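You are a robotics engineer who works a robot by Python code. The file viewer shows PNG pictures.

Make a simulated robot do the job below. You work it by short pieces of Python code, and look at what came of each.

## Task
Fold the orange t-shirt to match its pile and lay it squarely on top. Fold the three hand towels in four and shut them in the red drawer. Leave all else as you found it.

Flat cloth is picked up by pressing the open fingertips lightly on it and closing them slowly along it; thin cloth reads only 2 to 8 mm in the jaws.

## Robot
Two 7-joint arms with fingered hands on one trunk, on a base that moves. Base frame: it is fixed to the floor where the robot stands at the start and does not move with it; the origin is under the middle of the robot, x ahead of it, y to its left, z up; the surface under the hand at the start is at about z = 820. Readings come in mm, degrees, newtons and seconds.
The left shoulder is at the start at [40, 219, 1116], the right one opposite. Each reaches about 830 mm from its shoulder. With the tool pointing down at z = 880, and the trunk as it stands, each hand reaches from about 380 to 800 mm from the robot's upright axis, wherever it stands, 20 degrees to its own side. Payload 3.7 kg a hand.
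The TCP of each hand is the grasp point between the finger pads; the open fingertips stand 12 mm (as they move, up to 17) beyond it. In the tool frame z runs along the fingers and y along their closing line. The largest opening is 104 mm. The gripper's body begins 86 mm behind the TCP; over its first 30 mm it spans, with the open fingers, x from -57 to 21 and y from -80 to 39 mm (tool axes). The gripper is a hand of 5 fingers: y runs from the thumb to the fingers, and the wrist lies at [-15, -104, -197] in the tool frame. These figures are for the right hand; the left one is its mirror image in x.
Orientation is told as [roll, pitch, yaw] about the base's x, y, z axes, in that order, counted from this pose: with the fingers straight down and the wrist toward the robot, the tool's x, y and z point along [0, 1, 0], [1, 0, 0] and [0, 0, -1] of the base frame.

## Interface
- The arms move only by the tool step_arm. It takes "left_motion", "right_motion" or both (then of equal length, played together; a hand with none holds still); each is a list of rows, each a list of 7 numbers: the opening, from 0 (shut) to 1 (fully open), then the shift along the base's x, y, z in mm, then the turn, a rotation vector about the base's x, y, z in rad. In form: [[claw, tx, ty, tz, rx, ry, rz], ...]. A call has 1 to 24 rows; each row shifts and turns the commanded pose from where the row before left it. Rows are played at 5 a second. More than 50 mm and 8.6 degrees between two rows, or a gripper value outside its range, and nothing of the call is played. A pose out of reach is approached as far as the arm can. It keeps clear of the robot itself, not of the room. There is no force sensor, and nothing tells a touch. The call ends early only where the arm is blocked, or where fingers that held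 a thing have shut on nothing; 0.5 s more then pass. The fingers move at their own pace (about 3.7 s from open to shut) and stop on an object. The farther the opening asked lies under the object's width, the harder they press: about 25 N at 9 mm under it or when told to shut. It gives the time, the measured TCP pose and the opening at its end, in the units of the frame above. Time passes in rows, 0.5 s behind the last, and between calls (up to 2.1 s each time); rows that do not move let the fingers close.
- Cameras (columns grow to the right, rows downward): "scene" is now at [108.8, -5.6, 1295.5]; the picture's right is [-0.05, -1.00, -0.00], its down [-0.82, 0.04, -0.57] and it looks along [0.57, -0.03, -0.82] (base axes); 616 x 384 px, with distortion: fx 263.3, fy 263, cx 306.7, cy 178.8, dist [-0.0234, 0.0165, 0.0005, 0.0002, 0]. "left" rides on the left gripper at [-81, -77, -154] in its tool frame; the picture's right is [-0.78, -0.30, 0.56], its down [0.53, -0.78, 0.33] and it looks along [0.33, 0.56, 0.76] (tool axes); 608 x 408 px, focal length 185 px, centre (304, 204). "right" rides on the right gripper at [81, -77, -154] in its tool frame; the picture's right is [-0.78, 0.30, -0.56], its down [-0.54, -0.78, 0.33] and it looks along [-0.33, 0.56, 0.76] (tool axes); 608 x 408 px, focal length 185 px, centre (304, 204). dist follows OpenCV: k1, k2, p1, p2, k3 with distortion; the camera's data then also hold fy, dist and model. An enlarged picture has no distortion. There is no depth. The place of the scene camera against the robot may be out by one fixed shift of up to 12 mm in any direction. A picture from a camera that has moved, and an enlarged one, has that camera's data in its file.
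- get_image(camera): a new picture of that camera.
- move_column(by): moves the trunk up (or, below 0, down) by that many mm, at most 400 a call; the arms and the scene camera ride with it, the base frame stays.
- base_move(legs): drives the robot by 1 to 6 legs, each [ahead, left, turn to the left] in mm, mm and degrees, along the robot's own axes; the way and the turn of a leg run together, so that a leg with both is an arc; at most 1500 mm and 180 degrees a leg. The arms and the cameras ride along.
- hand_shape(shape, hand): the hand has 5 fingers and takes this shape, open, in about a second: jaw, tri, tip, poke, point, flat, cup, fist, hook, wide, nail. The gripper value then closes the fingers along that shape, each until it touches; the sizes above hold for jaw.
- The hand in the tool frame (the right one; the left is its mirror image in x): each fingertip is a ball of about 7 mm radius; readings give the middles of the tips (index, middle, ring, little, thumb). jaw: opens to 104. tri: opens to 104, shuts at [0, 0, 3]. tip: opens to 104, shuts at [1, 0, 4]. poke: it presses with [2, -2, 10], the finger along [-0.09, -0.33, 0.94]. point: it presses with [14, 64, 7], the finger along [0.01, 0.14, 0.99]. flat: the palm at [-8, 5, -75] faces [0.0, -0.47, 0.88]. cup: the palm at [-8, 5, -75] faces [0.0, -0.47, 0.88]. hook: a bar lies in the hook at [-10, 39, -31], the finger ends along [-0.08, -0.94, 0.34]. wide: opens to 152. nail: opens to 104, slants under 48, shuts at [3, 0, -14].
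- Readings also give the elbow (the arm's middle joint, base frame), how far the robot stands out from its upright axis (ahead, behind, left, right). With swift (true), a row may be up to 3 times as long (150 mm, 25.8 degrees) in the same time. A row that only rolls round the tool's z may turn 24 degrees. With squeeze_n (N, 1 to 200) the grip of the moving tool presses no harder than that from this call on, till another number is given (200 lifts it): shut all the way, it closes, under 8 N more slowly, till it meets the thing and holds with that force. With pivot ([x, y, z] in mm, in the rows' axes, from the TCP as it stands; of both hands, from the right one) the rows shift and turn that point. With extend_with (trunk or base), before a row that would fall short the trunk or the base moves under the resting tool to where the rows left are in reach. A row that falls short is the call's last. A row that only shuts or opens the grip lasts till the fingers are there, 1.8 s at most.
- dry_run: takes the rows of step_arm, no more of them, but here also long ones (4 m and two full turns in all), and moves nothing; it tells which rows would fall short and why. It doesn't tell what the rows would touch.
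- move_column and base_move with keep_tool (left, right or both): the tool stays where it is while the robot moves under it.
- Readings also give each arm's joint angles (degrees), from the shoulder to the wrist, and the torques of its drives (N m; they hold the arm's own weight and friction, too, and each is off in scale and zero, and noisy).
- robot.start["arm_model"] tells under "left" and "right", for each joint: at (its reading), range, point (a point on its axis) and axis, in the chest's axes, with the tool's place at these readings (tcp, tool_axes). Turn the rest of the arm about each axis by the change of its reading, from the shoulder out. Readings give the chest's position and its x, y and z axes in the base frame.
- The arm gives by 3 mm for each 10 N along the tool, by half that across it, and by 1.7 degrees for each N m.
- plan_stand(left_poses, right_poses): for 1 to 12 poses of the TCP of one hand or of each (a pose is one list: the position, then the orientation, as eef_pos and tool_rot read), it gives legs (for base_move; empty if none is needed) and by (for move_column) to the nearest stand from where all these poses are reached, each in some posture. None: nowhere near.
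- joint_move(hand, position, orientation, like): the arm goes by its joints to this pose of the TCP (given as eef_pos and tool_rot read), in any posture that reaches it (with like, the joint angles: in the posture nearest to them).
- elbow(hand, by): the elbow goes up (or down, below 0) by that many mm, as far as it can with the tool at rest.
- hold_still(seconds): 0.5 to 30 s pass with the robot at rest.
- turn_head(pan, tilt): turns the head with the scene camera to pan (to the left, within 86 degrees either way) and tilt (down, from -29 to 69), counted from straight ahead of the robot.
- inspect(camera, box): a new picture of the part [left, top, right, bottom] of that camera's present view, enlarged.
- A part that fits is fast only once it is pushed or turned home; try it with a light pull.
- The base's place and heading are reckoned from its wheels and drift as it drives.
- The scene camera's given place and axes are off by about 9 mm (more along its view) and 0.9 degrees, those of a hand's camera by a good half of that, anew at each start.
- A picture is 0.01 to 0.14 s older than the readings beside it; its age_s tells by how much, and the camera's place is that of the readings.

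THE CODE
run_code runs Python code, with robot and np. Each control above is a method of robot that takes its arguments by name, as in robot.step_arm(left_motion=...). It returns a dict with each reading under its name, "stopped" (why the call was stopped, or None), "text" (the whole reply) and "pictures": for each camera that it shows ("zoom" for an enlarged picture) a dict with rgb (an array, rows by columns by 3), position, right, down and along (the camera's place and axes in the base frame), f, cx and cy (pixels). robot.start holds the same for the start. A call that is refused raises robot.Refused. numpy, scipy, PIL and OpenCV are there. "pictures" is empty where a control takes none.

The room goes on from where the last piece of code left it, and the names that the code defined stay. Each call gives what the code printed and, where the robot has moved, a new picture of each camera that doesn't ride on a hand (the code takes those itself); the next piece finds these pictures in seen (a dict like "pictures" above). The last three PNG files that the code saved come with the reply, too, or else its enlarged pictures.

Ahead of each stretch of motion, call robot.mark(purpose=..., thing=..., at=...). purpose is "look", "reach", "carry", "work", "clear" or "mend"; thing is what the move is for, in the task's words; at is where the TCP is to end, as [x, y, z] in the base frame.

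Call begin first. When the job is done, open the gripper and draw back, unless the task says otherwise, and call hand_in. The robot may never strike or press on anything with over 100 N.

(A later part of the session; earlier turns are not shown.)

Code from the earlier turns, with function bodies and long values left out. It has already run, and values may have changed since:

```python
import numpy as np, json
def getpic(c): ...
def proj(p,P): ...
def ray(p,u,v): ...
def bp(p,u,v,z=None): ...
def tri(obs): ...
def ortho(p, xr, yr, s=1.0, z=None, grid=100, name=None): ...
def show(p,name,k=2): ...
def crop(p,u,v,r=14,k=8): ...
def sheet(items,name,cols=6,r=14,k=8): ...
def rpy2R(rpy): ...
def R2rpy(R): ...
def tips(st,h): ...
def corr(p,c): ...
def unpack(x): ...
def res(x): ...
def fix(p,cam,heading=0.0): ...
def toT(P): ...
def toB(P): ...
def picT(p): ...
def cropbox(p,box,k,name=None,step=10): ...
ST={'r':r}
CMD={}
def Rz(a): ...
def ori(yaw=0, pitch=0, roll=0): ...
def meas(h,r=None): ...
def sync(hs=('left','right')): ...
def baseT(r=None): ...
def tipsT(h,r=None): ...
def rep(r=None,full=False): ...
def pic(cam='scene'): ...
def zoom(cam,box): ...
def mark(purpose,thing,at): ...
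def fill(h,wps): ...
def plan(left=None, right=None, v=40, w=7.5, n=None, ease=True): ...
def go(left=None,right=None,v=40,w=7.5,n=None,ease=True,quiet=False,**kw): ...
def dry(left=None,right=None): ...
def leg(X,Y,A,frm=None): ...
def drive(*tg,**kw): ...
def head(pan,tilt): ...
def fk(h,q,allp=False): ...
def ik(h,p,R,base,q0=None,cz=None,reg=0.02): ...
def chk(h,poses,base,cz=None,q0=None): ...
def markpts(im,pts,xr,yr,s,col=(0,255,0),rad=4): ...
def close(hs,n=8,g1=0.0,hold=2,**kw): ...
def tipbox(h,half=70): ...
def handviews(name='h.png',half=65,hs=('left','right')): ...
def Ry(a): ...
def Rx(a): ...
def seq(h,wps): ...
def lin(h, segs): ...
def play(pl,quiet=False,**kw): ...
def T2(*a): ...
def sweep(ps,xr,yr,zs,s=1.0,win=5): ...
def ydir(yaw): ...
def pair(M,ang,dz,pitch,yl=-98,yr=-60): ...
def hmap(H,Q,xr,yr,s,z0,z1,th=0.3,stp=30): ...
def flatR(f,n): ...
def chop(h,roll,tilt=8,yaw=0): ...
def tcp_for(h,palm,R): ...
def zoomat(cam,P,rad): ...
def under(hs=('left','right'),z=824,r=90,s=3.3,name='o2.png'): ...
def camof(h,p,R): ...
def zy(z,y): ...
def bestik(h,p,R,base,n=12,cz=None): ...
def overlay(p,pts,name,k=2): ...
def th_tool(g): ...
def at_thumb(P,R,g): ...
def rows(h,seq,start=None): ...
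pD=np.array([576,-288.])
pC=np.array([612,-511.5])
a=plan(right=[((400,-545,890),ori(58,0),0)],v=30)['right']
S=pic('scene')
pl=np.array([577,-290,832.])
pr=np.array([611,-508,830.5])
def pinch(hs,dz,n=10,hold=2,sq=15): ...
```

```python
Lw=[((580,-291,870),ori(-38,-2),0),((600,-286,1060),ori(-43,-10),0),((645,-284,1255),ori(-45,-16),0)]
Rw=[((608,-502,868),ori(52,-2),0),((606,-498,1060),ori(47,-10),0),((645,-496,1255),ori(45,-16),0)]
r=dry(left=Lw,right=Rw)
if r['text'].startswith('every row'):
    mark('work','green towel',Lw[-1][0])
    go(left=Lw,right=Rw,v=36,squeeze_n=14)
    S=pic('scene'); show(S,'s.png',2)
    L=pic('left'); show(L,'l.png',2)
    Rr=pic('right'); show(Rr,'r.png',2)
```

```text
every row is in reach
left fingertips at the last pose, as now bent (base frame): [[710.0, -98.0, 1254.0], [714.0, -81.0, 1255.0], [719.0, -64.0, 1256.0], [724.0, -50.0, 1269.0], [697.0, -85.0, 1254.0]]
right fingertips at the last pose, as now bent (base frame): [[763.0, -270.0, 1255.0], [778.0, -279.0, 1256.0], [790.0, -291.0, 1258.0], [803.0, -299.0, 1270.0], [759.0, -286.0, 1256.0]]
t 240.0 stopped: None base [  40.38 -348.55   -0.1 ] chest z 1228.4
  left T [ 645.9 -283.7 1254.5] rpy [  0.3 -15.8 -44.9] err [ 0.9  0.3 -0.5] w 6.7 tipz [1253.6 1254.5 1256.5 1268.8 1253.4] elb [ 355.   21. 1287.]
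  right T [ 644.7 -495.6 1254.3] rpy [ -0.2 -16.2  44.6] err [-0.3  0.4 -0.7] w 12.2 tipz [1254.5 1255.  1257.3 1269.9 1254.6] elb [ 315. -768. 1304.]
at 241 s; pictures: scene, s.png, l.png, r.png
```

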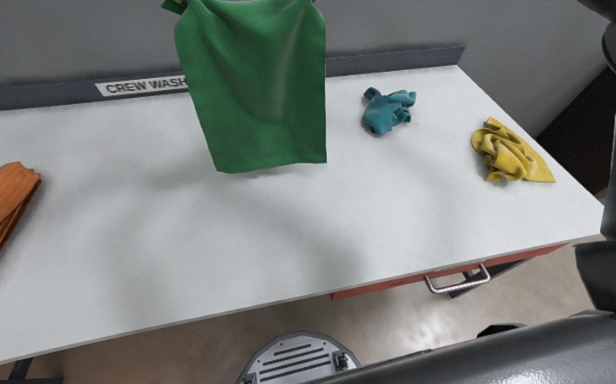

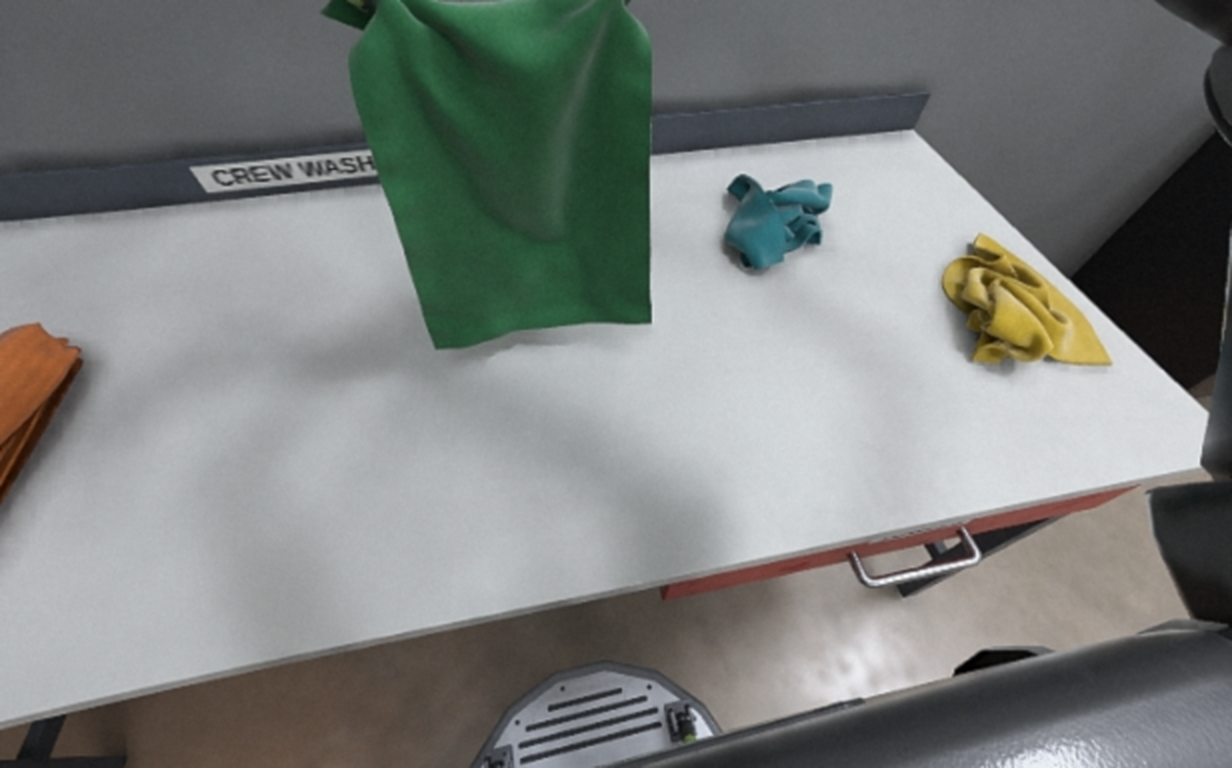

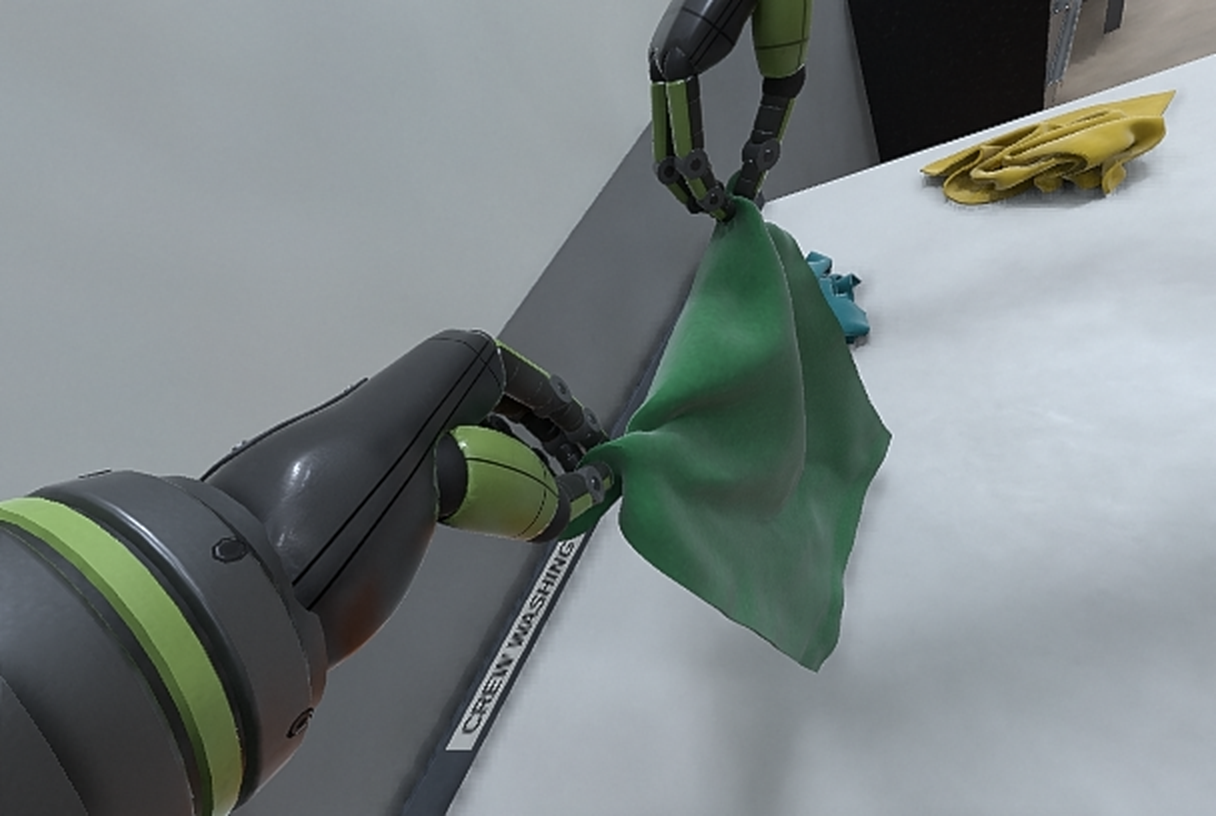

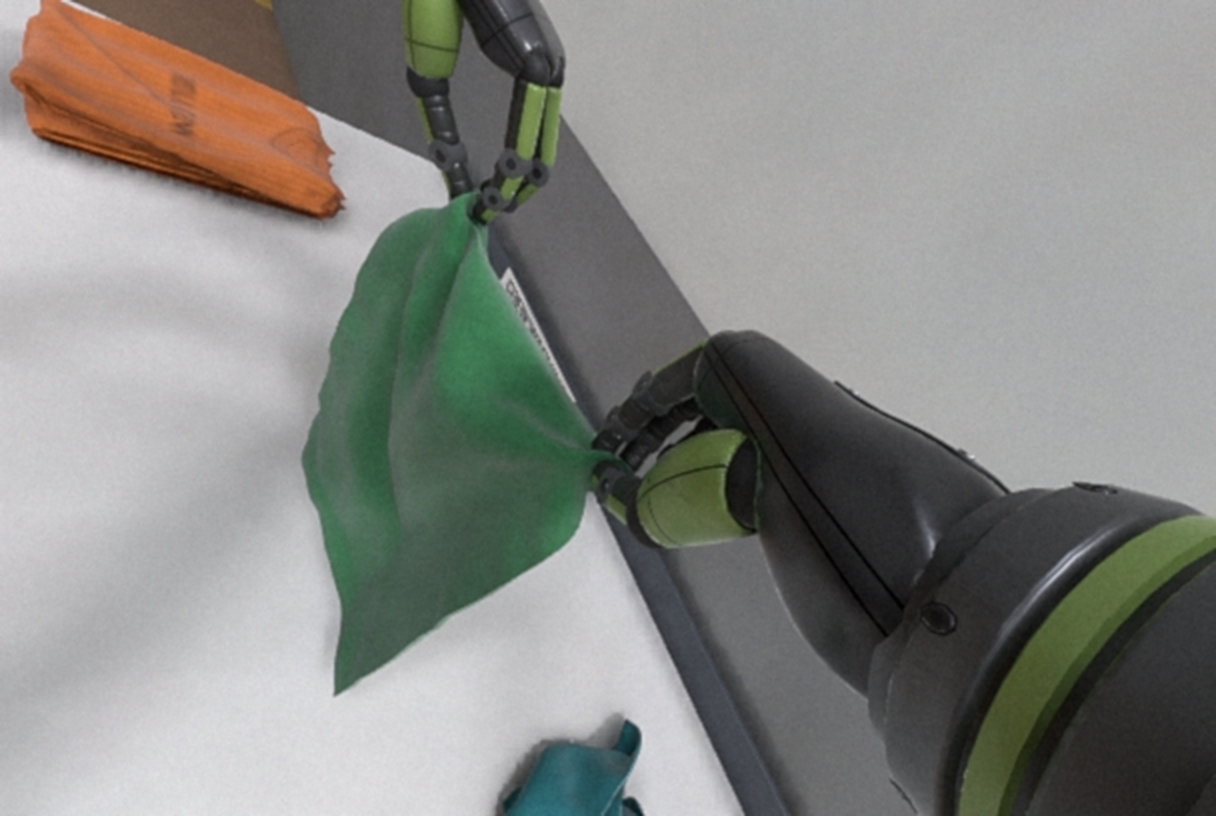

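```python
Lw=[((640,-284,1236),ori(-45,-16),0),((575,-284,1190),ori(-46,-12),0),((480,-284,1100),ori(-51,-5),0),((385,-284,1000),ori(-58,2),0)]
Rw=[((640,-496,1236),ori(45,-16),0),((575,-496,1190),ori(45,-12),0),((480,-496,1100),ori(49,-5),0),((385,-496,1000),ori(55,2),0)]
r=dry(left=Lw,right=Rw)
if r['text'].startswith('every row'):
    mark('work','green towel',Lw[-1][0])
    go(left=Lw,right=Rw,v=26)
    S=pic('scene'); show(S,'s.png',2)
    L=pic('left'); show(L,'l.png',2)
    Z=zoomat('scene',np.array([520,-390,825.]),210)
    o=ortho(Z,(300,700),(-620,-160),s=2,z=825,grid=50,name='o.png')
```

```text
every row is in reach
left fingertips at the last pose, as now bent (base frame): [[458.0, -173.0, 994.0], [466.0, -158.0, 996.0], [473.0, -142.0, 1000.0], [485.0, -133.0, 1012.0], [448.0, -159.0, 1000.0]]
right fingertips at the last pose, as now bent (base frame): [[511.0, -346.0, 995.0], [527.0, -351.0, 995.0], [541.0, -361.0, 999.0], [555.0, -364.0, 1011.0], [510.0, -363.0, 1000.0]]
t 247.1 stopped: None base [  40.38 -348.55   -0.1 ] chest z 1225.7
  left T [ 385.4 -283.7  999.8] rpy [  0.1   2.  -58. ] err [ 0.4  0.3 -0.2] w 5.4 tipz [ 994.6  995.8 1000.2 1012.1  999. ] elb [ 302.   98. 1196.]
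  right T [ 384.9 -495.5  999.7] rpy [ 0.   1.6 54.6] err [-0.1  0.5 -0.3] w 11.8 tipz [ 995.   995.3  999.3 1011.5 1000.9] elb [ 221. -852. 1230.]
at 247 s; pictures: scene, s.png, l.png, o.png
```

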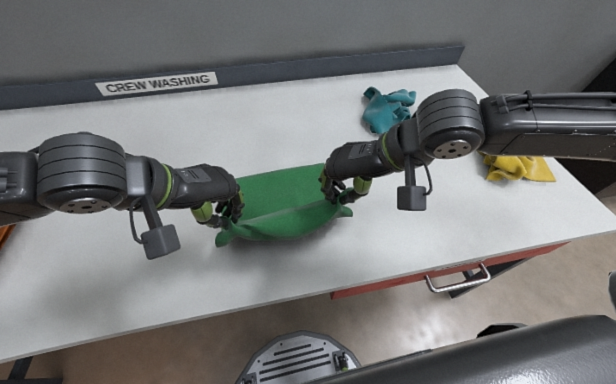

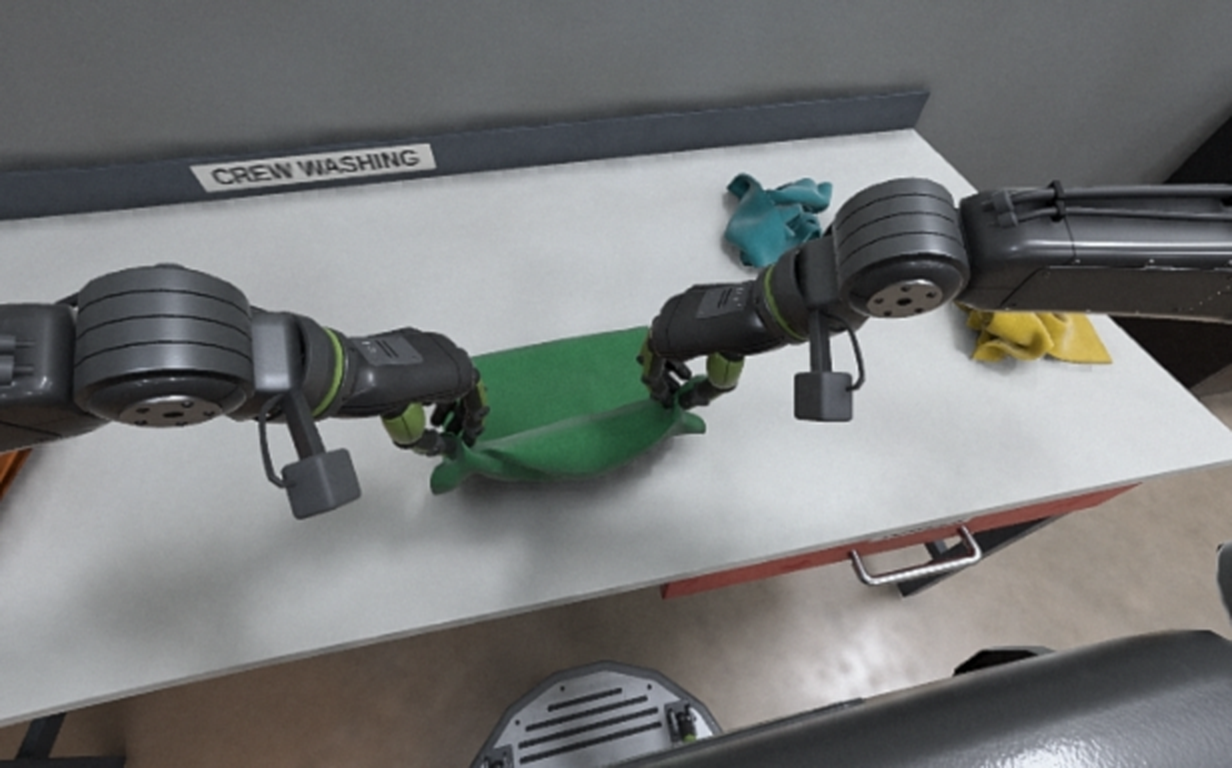

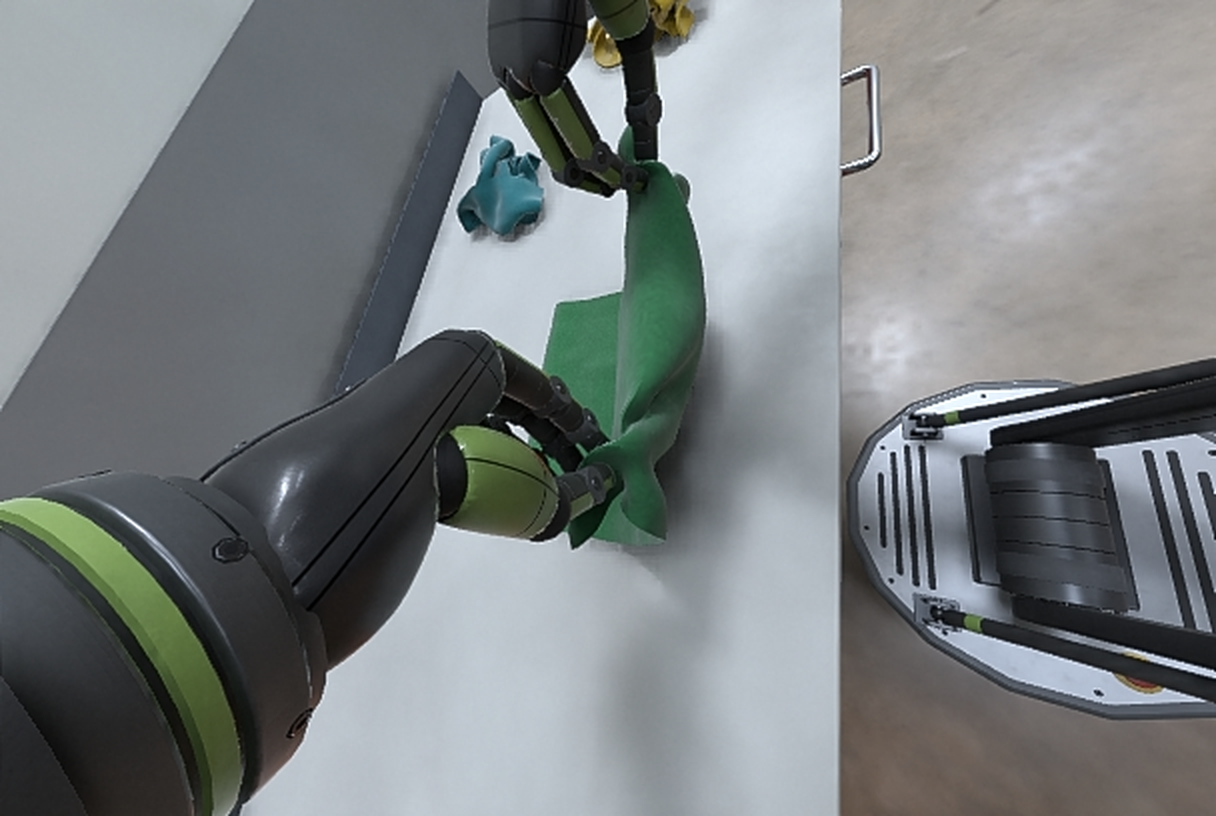

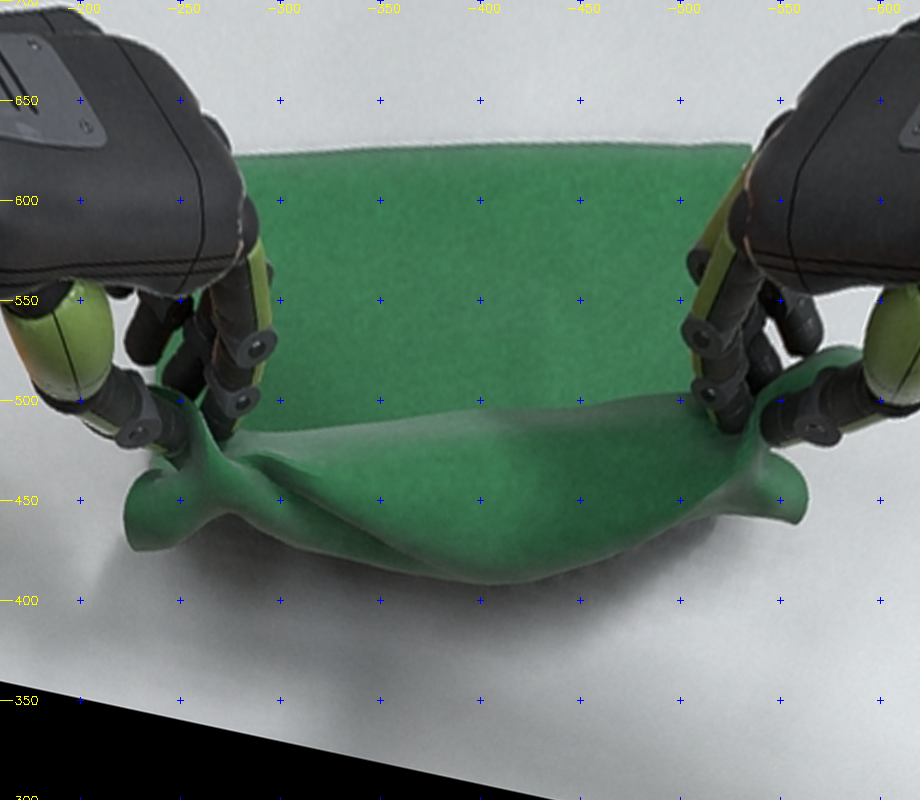

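```python
Lw=[((450,-283,992),ori(-54,0),0),((520,-282,952),ori(-49,0),0),((565,-281,900),ori(-46,0),0),((582,-280,862),ori(-45,0),0)]
Rw=[((451,-496,992),ori(52,0),0),((522,-496,952),ori(48,0),0),((568,-495,900),ori(46,0),0),((586,-495,862),ori(45,0),0)]
mark('work','green towel',Lw[-1][0])
go(left=Lw,right=Rw,v=24)
Z=zoomat('scene',np.array([520,-390,835.]),210); show(Z,'s.png',2)
under(z=828)
handviews(half=100)
```

```text
t 249.9 stopped: None base [  40.38 -348.55   -0.1 ] chest z 1229.2
  left T [ 582.2 -279.7  861.3] rpy [  0.    0.  -45.4] err [ 0.2  0.3 -0.7] w 5.4 tipz [856.6 857.9 861.8 873.8 860.3] elb [ 339.   29. 1131.]
  right T [ 586.1 -494.2  860.9] rpy [-0.4 -0.1 45. ] err [ 0.1  0.8 -1.1] w 11.8 tipz [856.6 857.  861.  873.4 861.3] elb [ 321. -767. 1169.]
at 250 s; pictures: scene, s.png, o2.png, h.png
```

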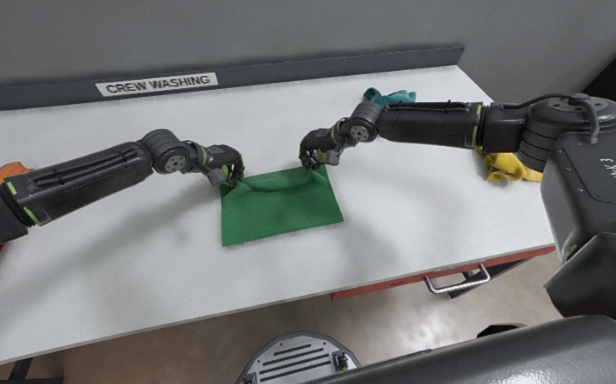

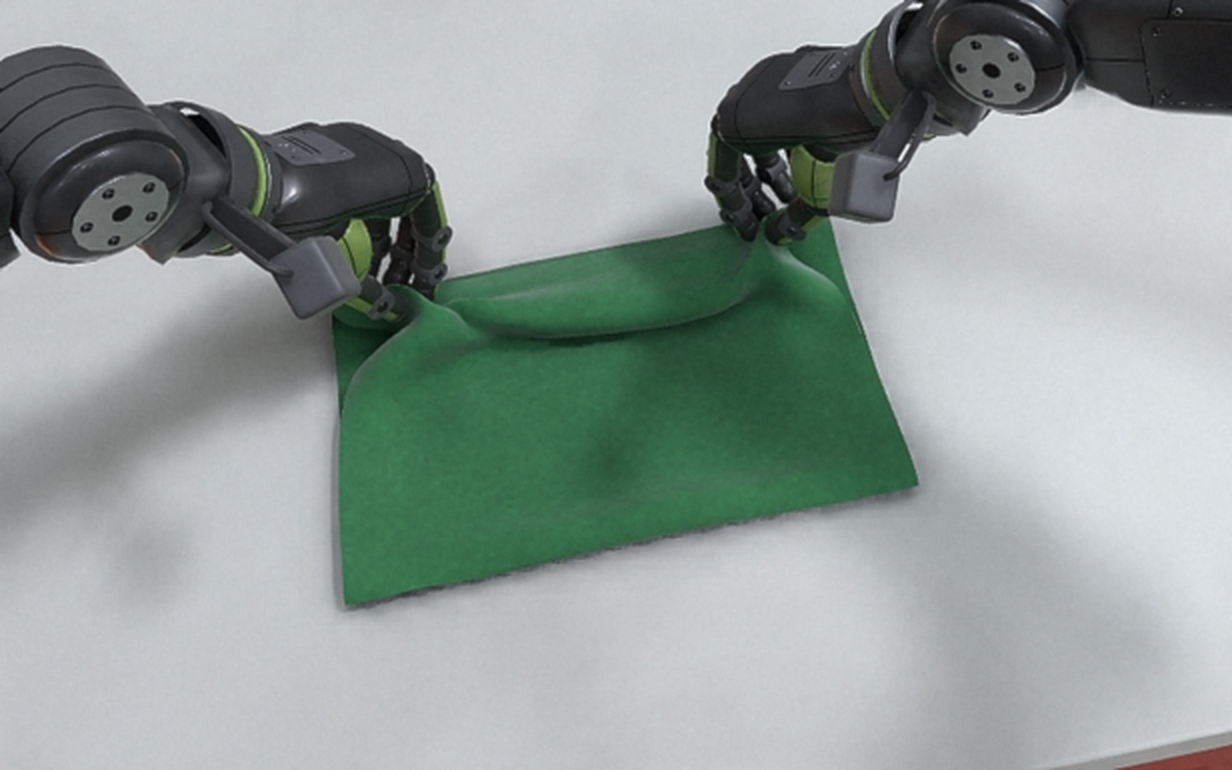

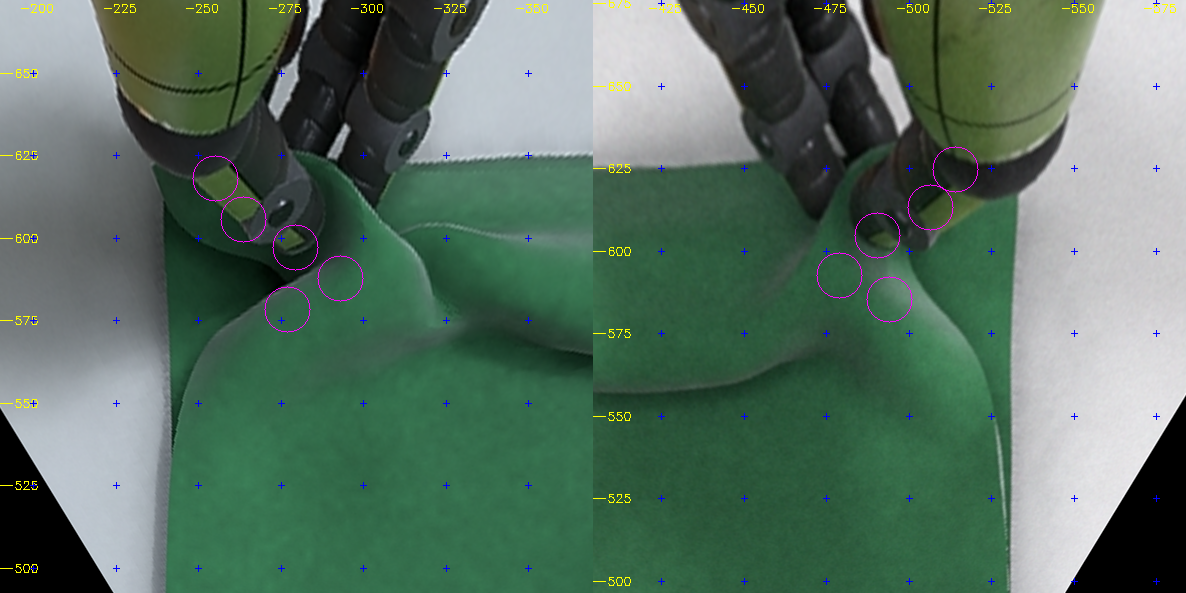

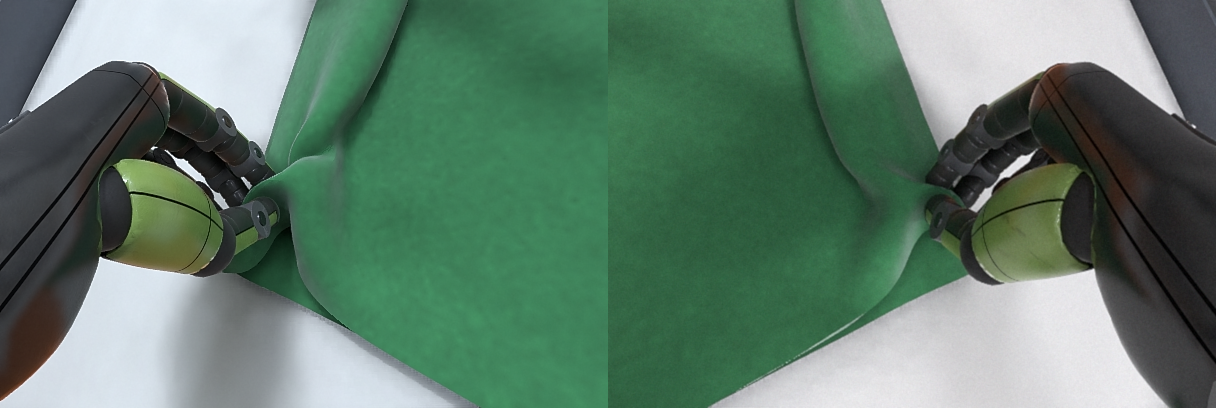

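```python
print(bp(Z,345/2,603/2,828),bp(Z,918/2,485/2,828),bp(Z,640/2,541/2,828))
L=zoomat('left',np.array([570,-370,840.]),110); show(L,'l.png',2)
Rr=zoomat('right',np.array([570,-410,840.]),110); show(Rr,'r.png',2)
```

```text
[ 426.8  -239.07  828.  ] [ 430.93 -534.27  828.  ] [ 429.54 -386.09  828.  ]
at 250 s; pictures: l.png, r.png
```

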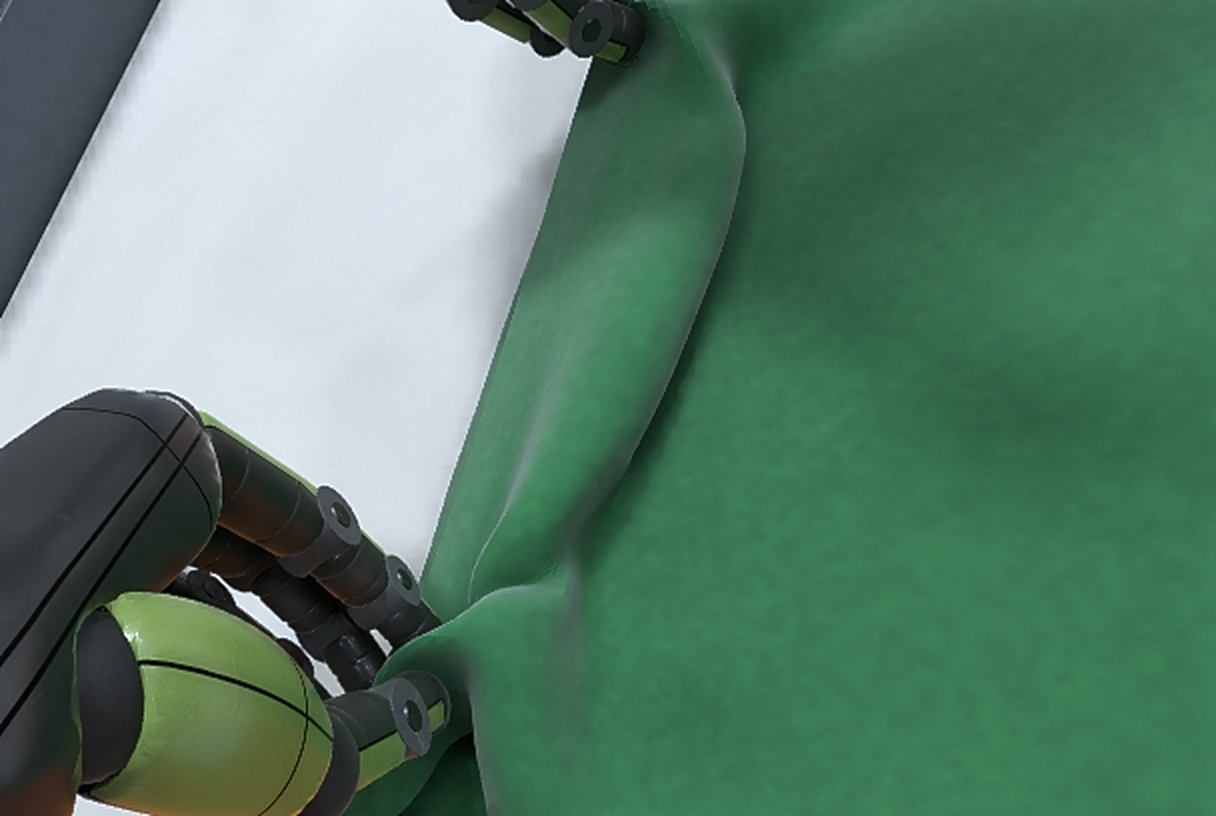

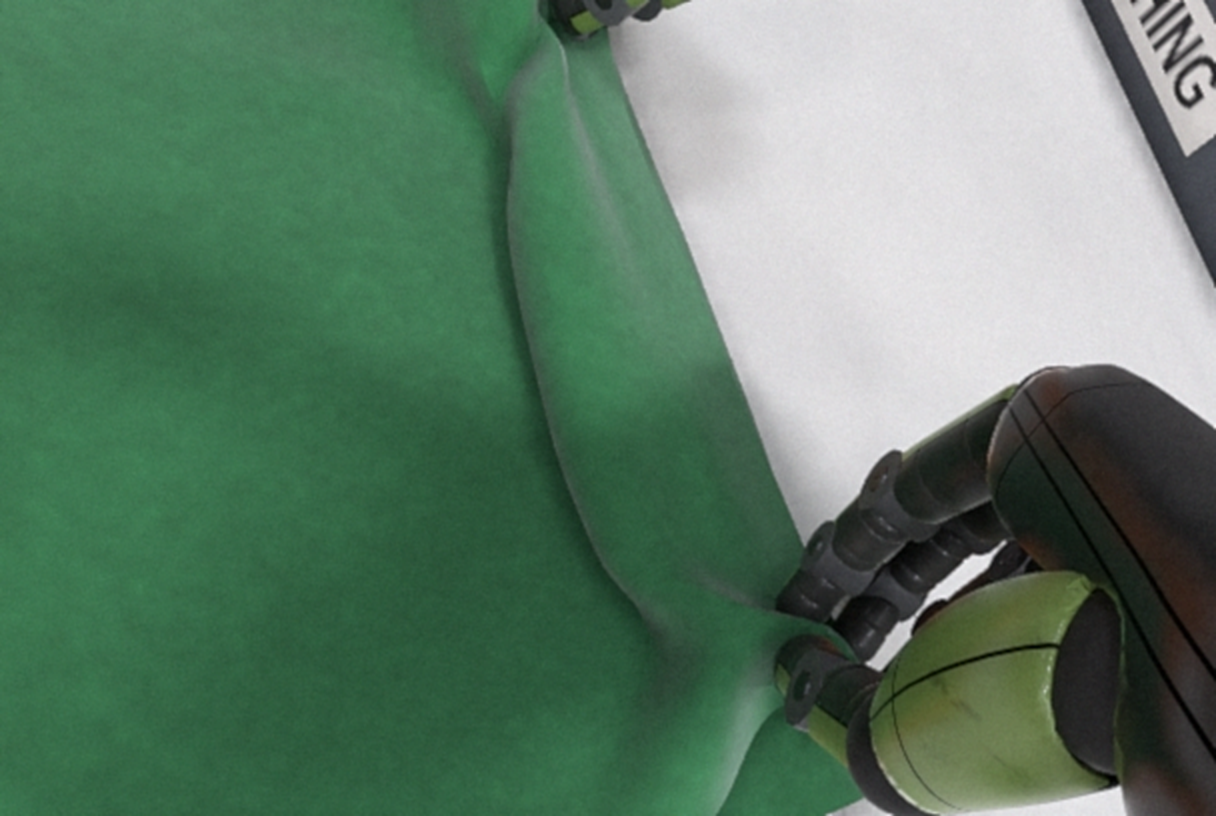

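```python
pl=np.array([586,-279,839.5]); pr=np.array([590,-496,837.5])
mark('work','green towel',pl)
play({'left':lin('left',[(pl+[0,0,4],None,None,2),(pl,None,None,1),(None,None,0.55,8)]),'right':lin('right',[(pr+[0,0,4],None,None,2),(pr,None,None,1),(None,None,0.55,8)])})
Z=zoomat('scene',np.array([520,-390,835.]),210); show(Z,'s.png',2)
handviews(half=100)
```

```text
t 255.8 stopped: None base [  40.29 -348.52   -0.1 ] chest z 1229.2
  left T [ 585.9 -277.8  839.9] rpy [  0.   -0.1 -45.4] err [-0.1  1.2  0.4] w 57.7 tipz [835.8 836.8 840.7 852.5 836.5] elb [ 338.   22. 1120.]
  right T [ 589.3 -495.7  837.7] rpy [-0.5 -0.2 44.9] err [-0.7  0.3  0.2] w 59.2 tipz [834.  833.3 837.9 851.2 834.9] elb [ 323. -759. 1155.]
at 256 s; pictures: scene, s.png, h.png
```

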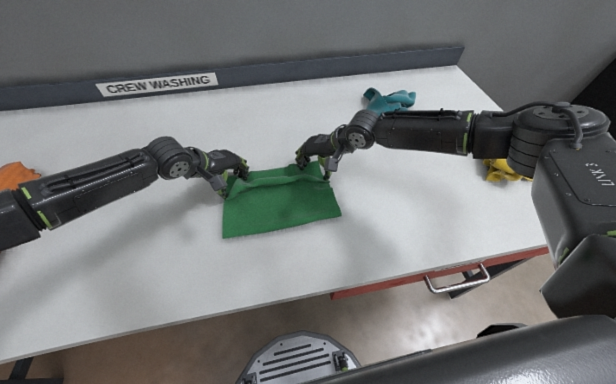

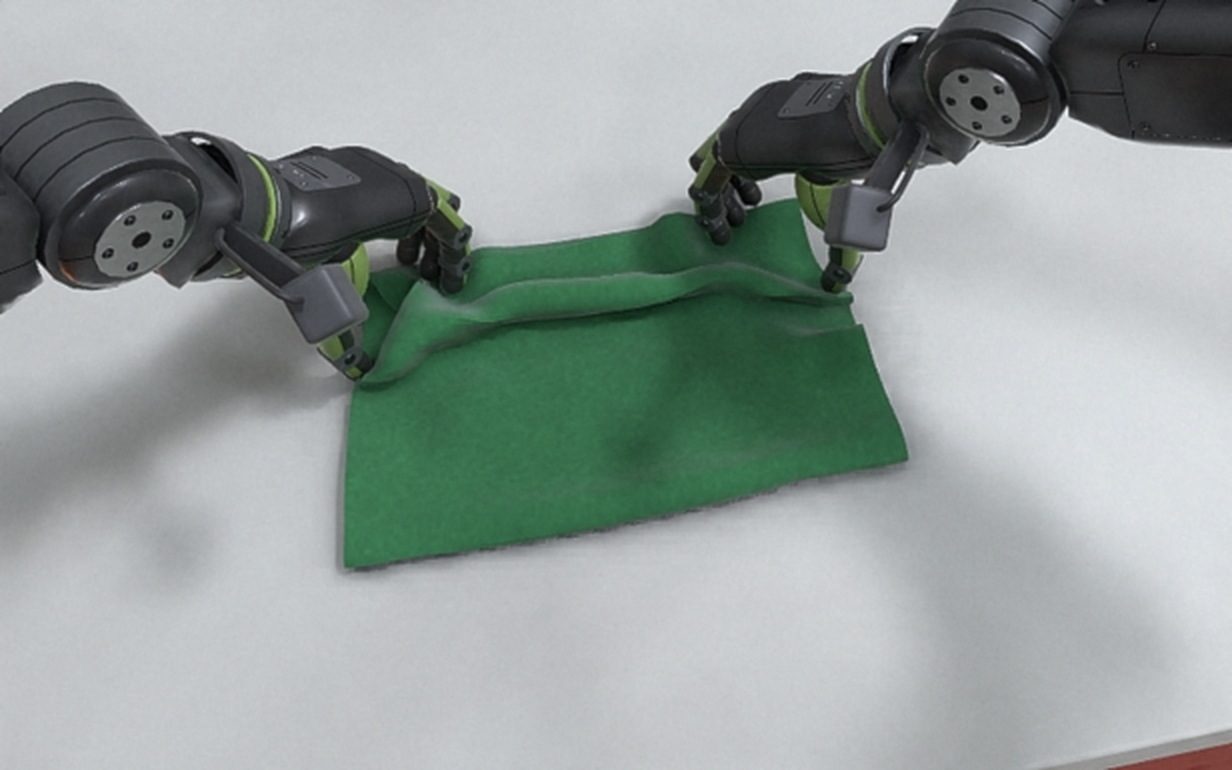

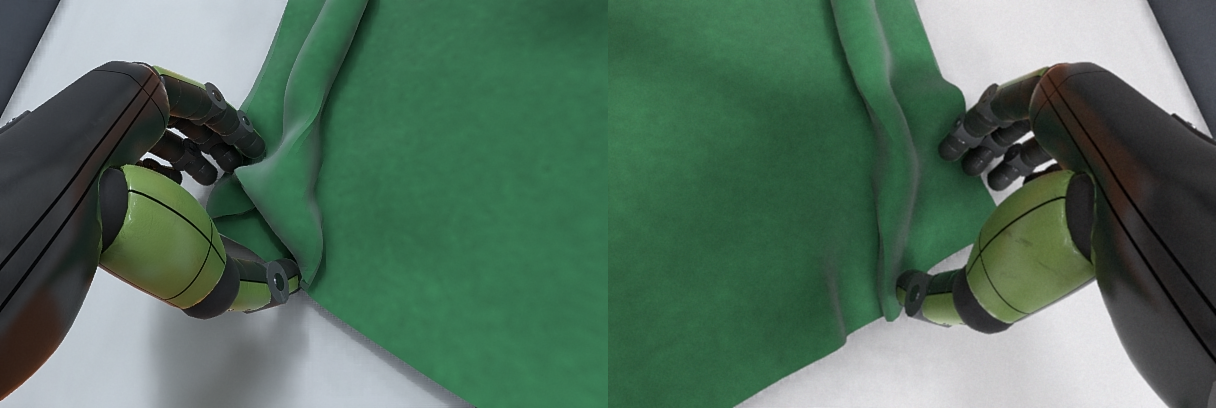

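```python
mark('clear','green towel',(580,-240,905))
go(left=[((586,-277,865),None,None),((580,-235,905),ori(-55,0),None)],right=[((590,-498,865),None,None),((585,-540,905),ori(55,0),None)],v=30)
Z=zoomat('scene',np.array([530,-390,835.]),190); show(Z,'s.png',2)
L=zoomat('left',np.array([560,-320,835.]),130); show(L,'l.png',2)
Rr=zoomat('right',np.array([560,-460,835.]),130); show(Rr,'r.png',2)
```

```text
t 257.2 stopped: None base [  40.38 -348.55   -0.1 ] chest z 1229.0
  left T [ 580.1 -234.1  905.2] rpy [  0.3   0.1 -55.2] err [0.1 0.9 0.2] w 57.7 tipz [900.9 902.  906.  917.9 902.4] elb [ 324.   63. 1158.]
  right T [ 585.  -539.1  904.5] rpy [-0.1 -0.1 54.7] err [-0.   0.9 -0.5] w 56.0 tipz [900.1 901.2 903.3 917.6 901.6] elb [ 301. -793. 1185.]
at 257 s; pictures: scene, s.png, l.png, r.png
```

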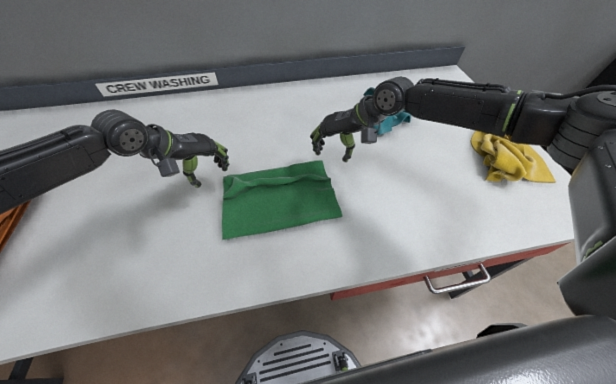

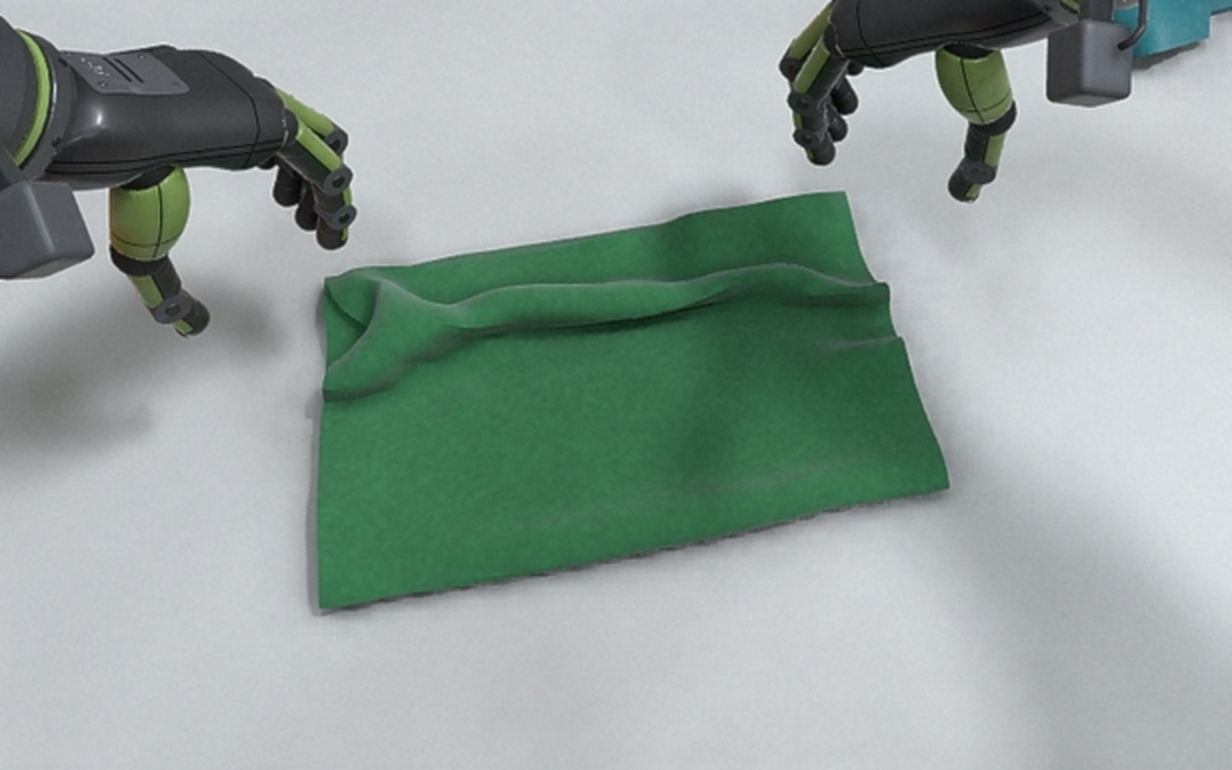

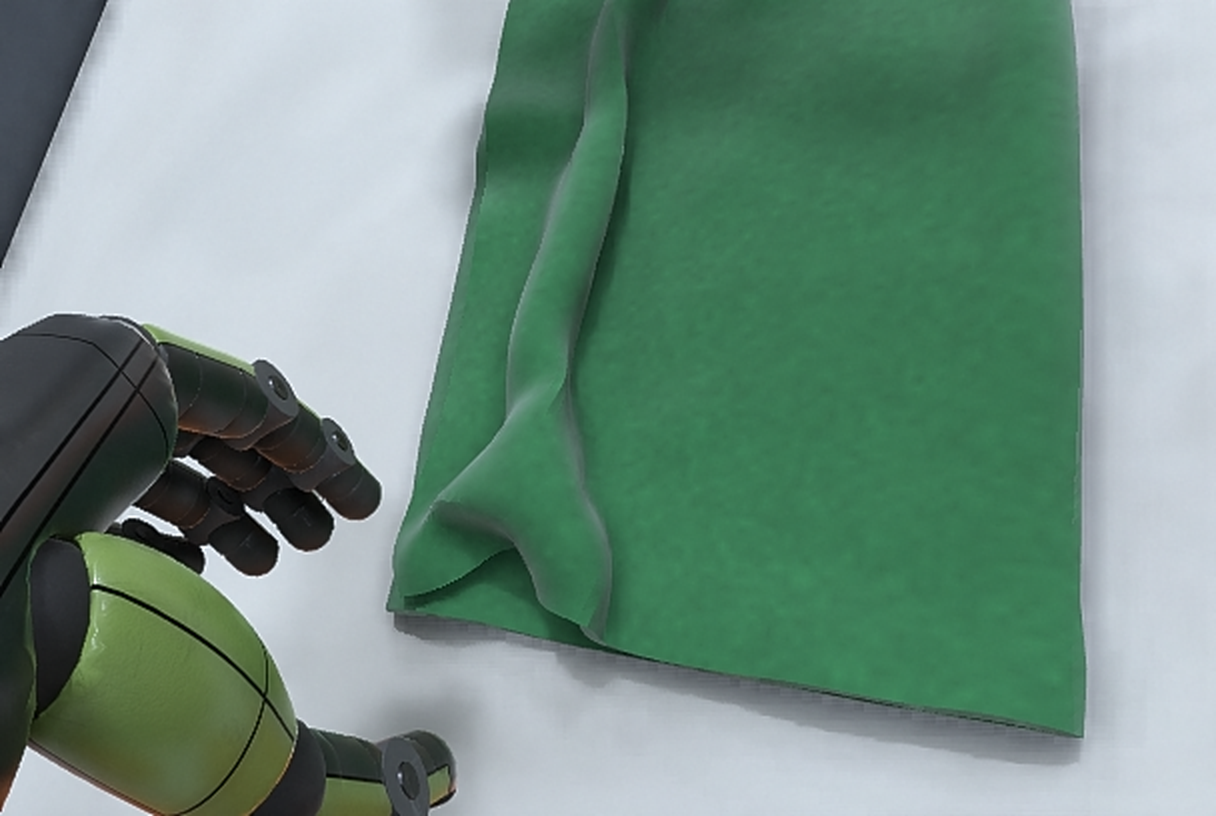

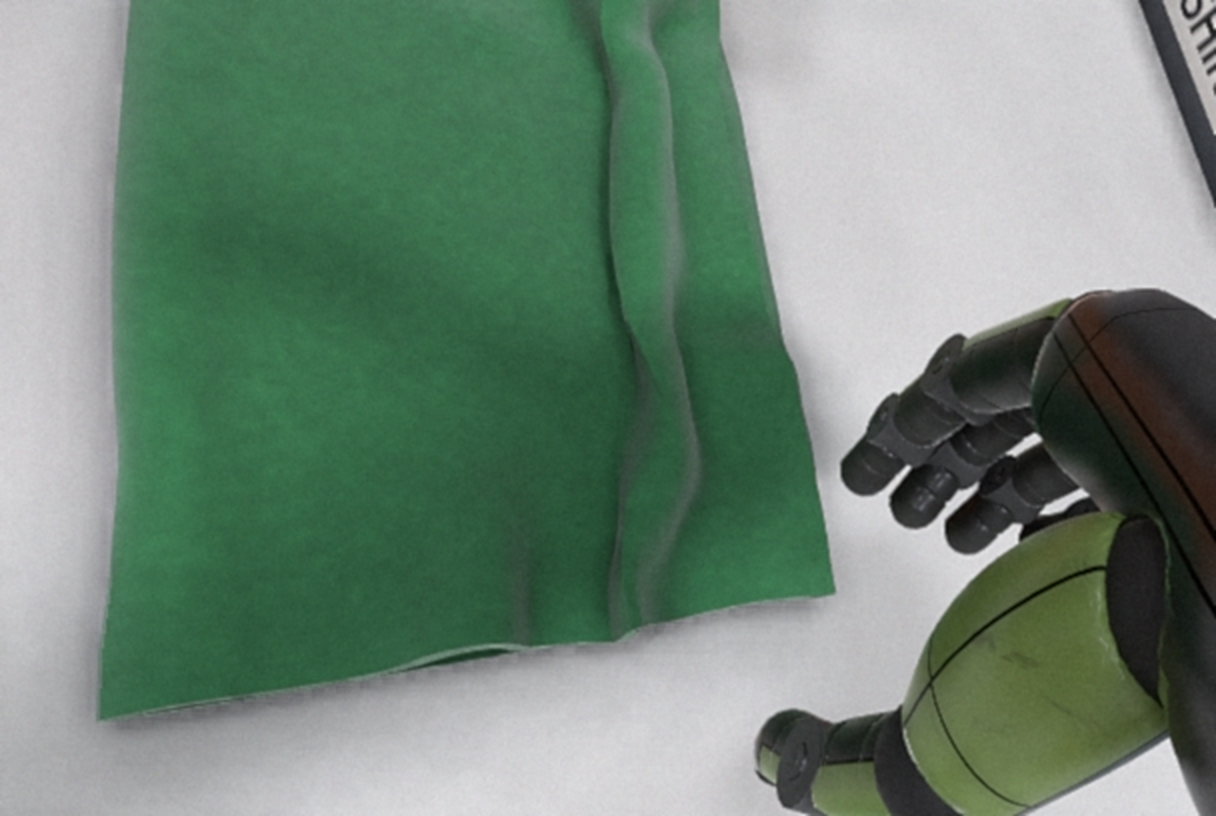

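```python
for nm,u,v in (('nl',320,607),('nr',948,488),('fl',326,279),('fr',846,192)): print(nm,bp(Z,u/2,v/2,828).round(0))
print('peak',T2((Z,379,281),(L,440,502)))
print('D tip',T2((Z,327,281),(L,406,598)))
print('side ridge L',T2((Z,324,398),(L,603,640)))
print('side ridge R',T2((Z,888,285),(Rr,620,640)))
o=ortho(Z,(380,700),(-600,-180),s=2.5,z=830,grid=50,name='o.png')
```

```text
nl [ 444. -240.  828.]
nr [ 444. -534.  828.]
fl [ 634. -247.  828.]
fr [ 638. -533.  828.]
peak (array([ 599., -280.,  862.]), array([0.1, 0.1]))
D tip (array([ 614., -252.,  849.]), array([0.5, 0.5]))
side ridge L (array([ 550., -247.,  839.]), array([0.7, 0.7]))
side ridge R (array([ 550., -533.,  853.]), array([1.5, 1.5]))
at 257 s; pictures: o.png
```

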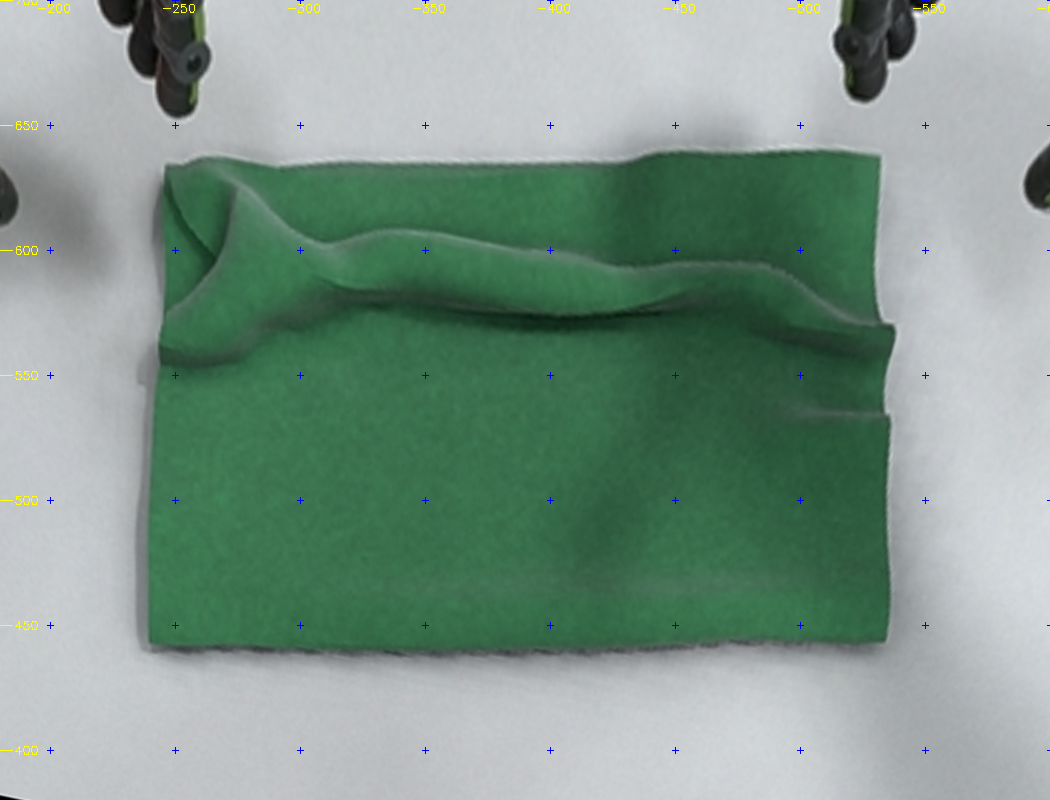

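```python
mark('mend','green towel',(550,-288,870))
for h in ('left','right'):
    ST['r']=robot.hand_shape(shape='wide',hand=h); CMD[h][2]=1.0
TW={h:{1.0:np.array(tips(h))} for h in ('left','right')} if False else None
rep(full=True)
Lw=[((550,-288,872),ori(-12,0),0.75)]; Rw=[((552,-490,872),ori(12,0),0.75)]
r=dry(left=Lw,right=Rw)
if r['text'].startswith('every row'):
    go(left=Lw,right=Rw,v=30,quiet=True); rep(full=True)
    under(z=835,r=110,s=2.7)
```

```text
t 259.0 stopped: None base [  40.38 -348.55   -0.1 ] chest z 1229.0
  left T [ 580.3 -234.3  904.7] rpy [  0.3   0.1 -55.2] err [ 0.3  0.7 -0.3] w 151.6 tipz [918.6 917.8 922.1 942.2 919.9] elb [ 324.   63. 1157.]
    q [73.3, 40.7, -88.4, 88.5, 82.8, -43.6, -9.3] tq [15.86, 0.9, 6.8, 0.86, -0.03, 0.8, 0.09] tips [[-5.9, 83.1, -14.1], [10.9, 83.3, -13.2], [28.0, 82.9, -17.4], [45.7, 77.5, -37.4], [0.5, -84.6, -15.0]]
  right T [ 585.  -538.9  904.3] rpy [-0.1 -0.1 54.7] err [ 0.   1.1 -0.7] w 147.8 tipz [918.3 915.5 918.2 938.3 917.2] elb [ 301. -793. 1185.]
    q [79.0, 48.7, -96.9, 86.0, 98.7, -39.3, -24.9] tq [15.73, 1.72, 6.21, 0.97, 0.23, 0.73, 0.03] tips [[6.7, 82.2, -13.9], [-11.2, 79.0, -11.0], [-27.5, 79.9, -13.7], [-44.3, 73.9, -33.8], [-0.1, -81.5, -13.0]]
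every row is in reach
left fingertips at the last pose, as now bent (base frame): [[693.0, -115.0, 886.0], [692.0, -98.0, 885.0], [690.0, -81.0, 889.0], [683.0, -64.0, 909.0], [526.0, -123.0, 887.0]]
right fingertips at the last pose, as now bent (base frame): [[738.0, -264.0, 885.0], [744.0, -281.0, 883.0], [753.0, -295.0, 886.0], [756.0, -313.0, 905.0], [597.0, -348.0, 884.0]]
t 260.9 stopped: None base [  40.38 -348.55   -0.1 ] chest z 1228.8
  left T [ 551.  -287.2  871.9] rpy [  0.1   0.  -11.8] err [ 1.   0.8 -0.1] w 117.7 tipz [872.2 870.3 874.9 895.6 874.1] elb [ 337.   17. 1111.]
    q [65.0, 31.0, -87.9, 101.3, 32.4, -66.9, 68.4] tq [14.69, 0.41, 6.3, 1.52, -0.7, 0.39, 0.03] tips [[-5.9, 64.2, -0.3], [11.0, 63.5, 1.6], [28.2, 64.4, -3.0], [43.0, 61.9, -23.6], [0.2, -64.1, -2.2]]
  right T [ 552.1 -489.5  871.9] rpy [-0.4 -0.4 11.5] err [ 0.1  0.5 -0.1] w 122.4 tipz [873.  872.5 875.6 895.6 874.7] elb [ 312. -771. 1151.]
    q [71.9, 43.4, -97.0, 105.3, 35.5, -56.7, 68.8] tq [15.13, 0.88, 5.62, 1.48, -0.48, 0.32, -0.05] tips [[5.7, 63.9, -0.7], [-10.5, 65.4, -0.1], [-28.4, 64.0, -3.1], [-42.6, 61.8, -23.0], [0.1, -69.7, -3.3]]
at 261 s; pictures: scene, o2.png
```

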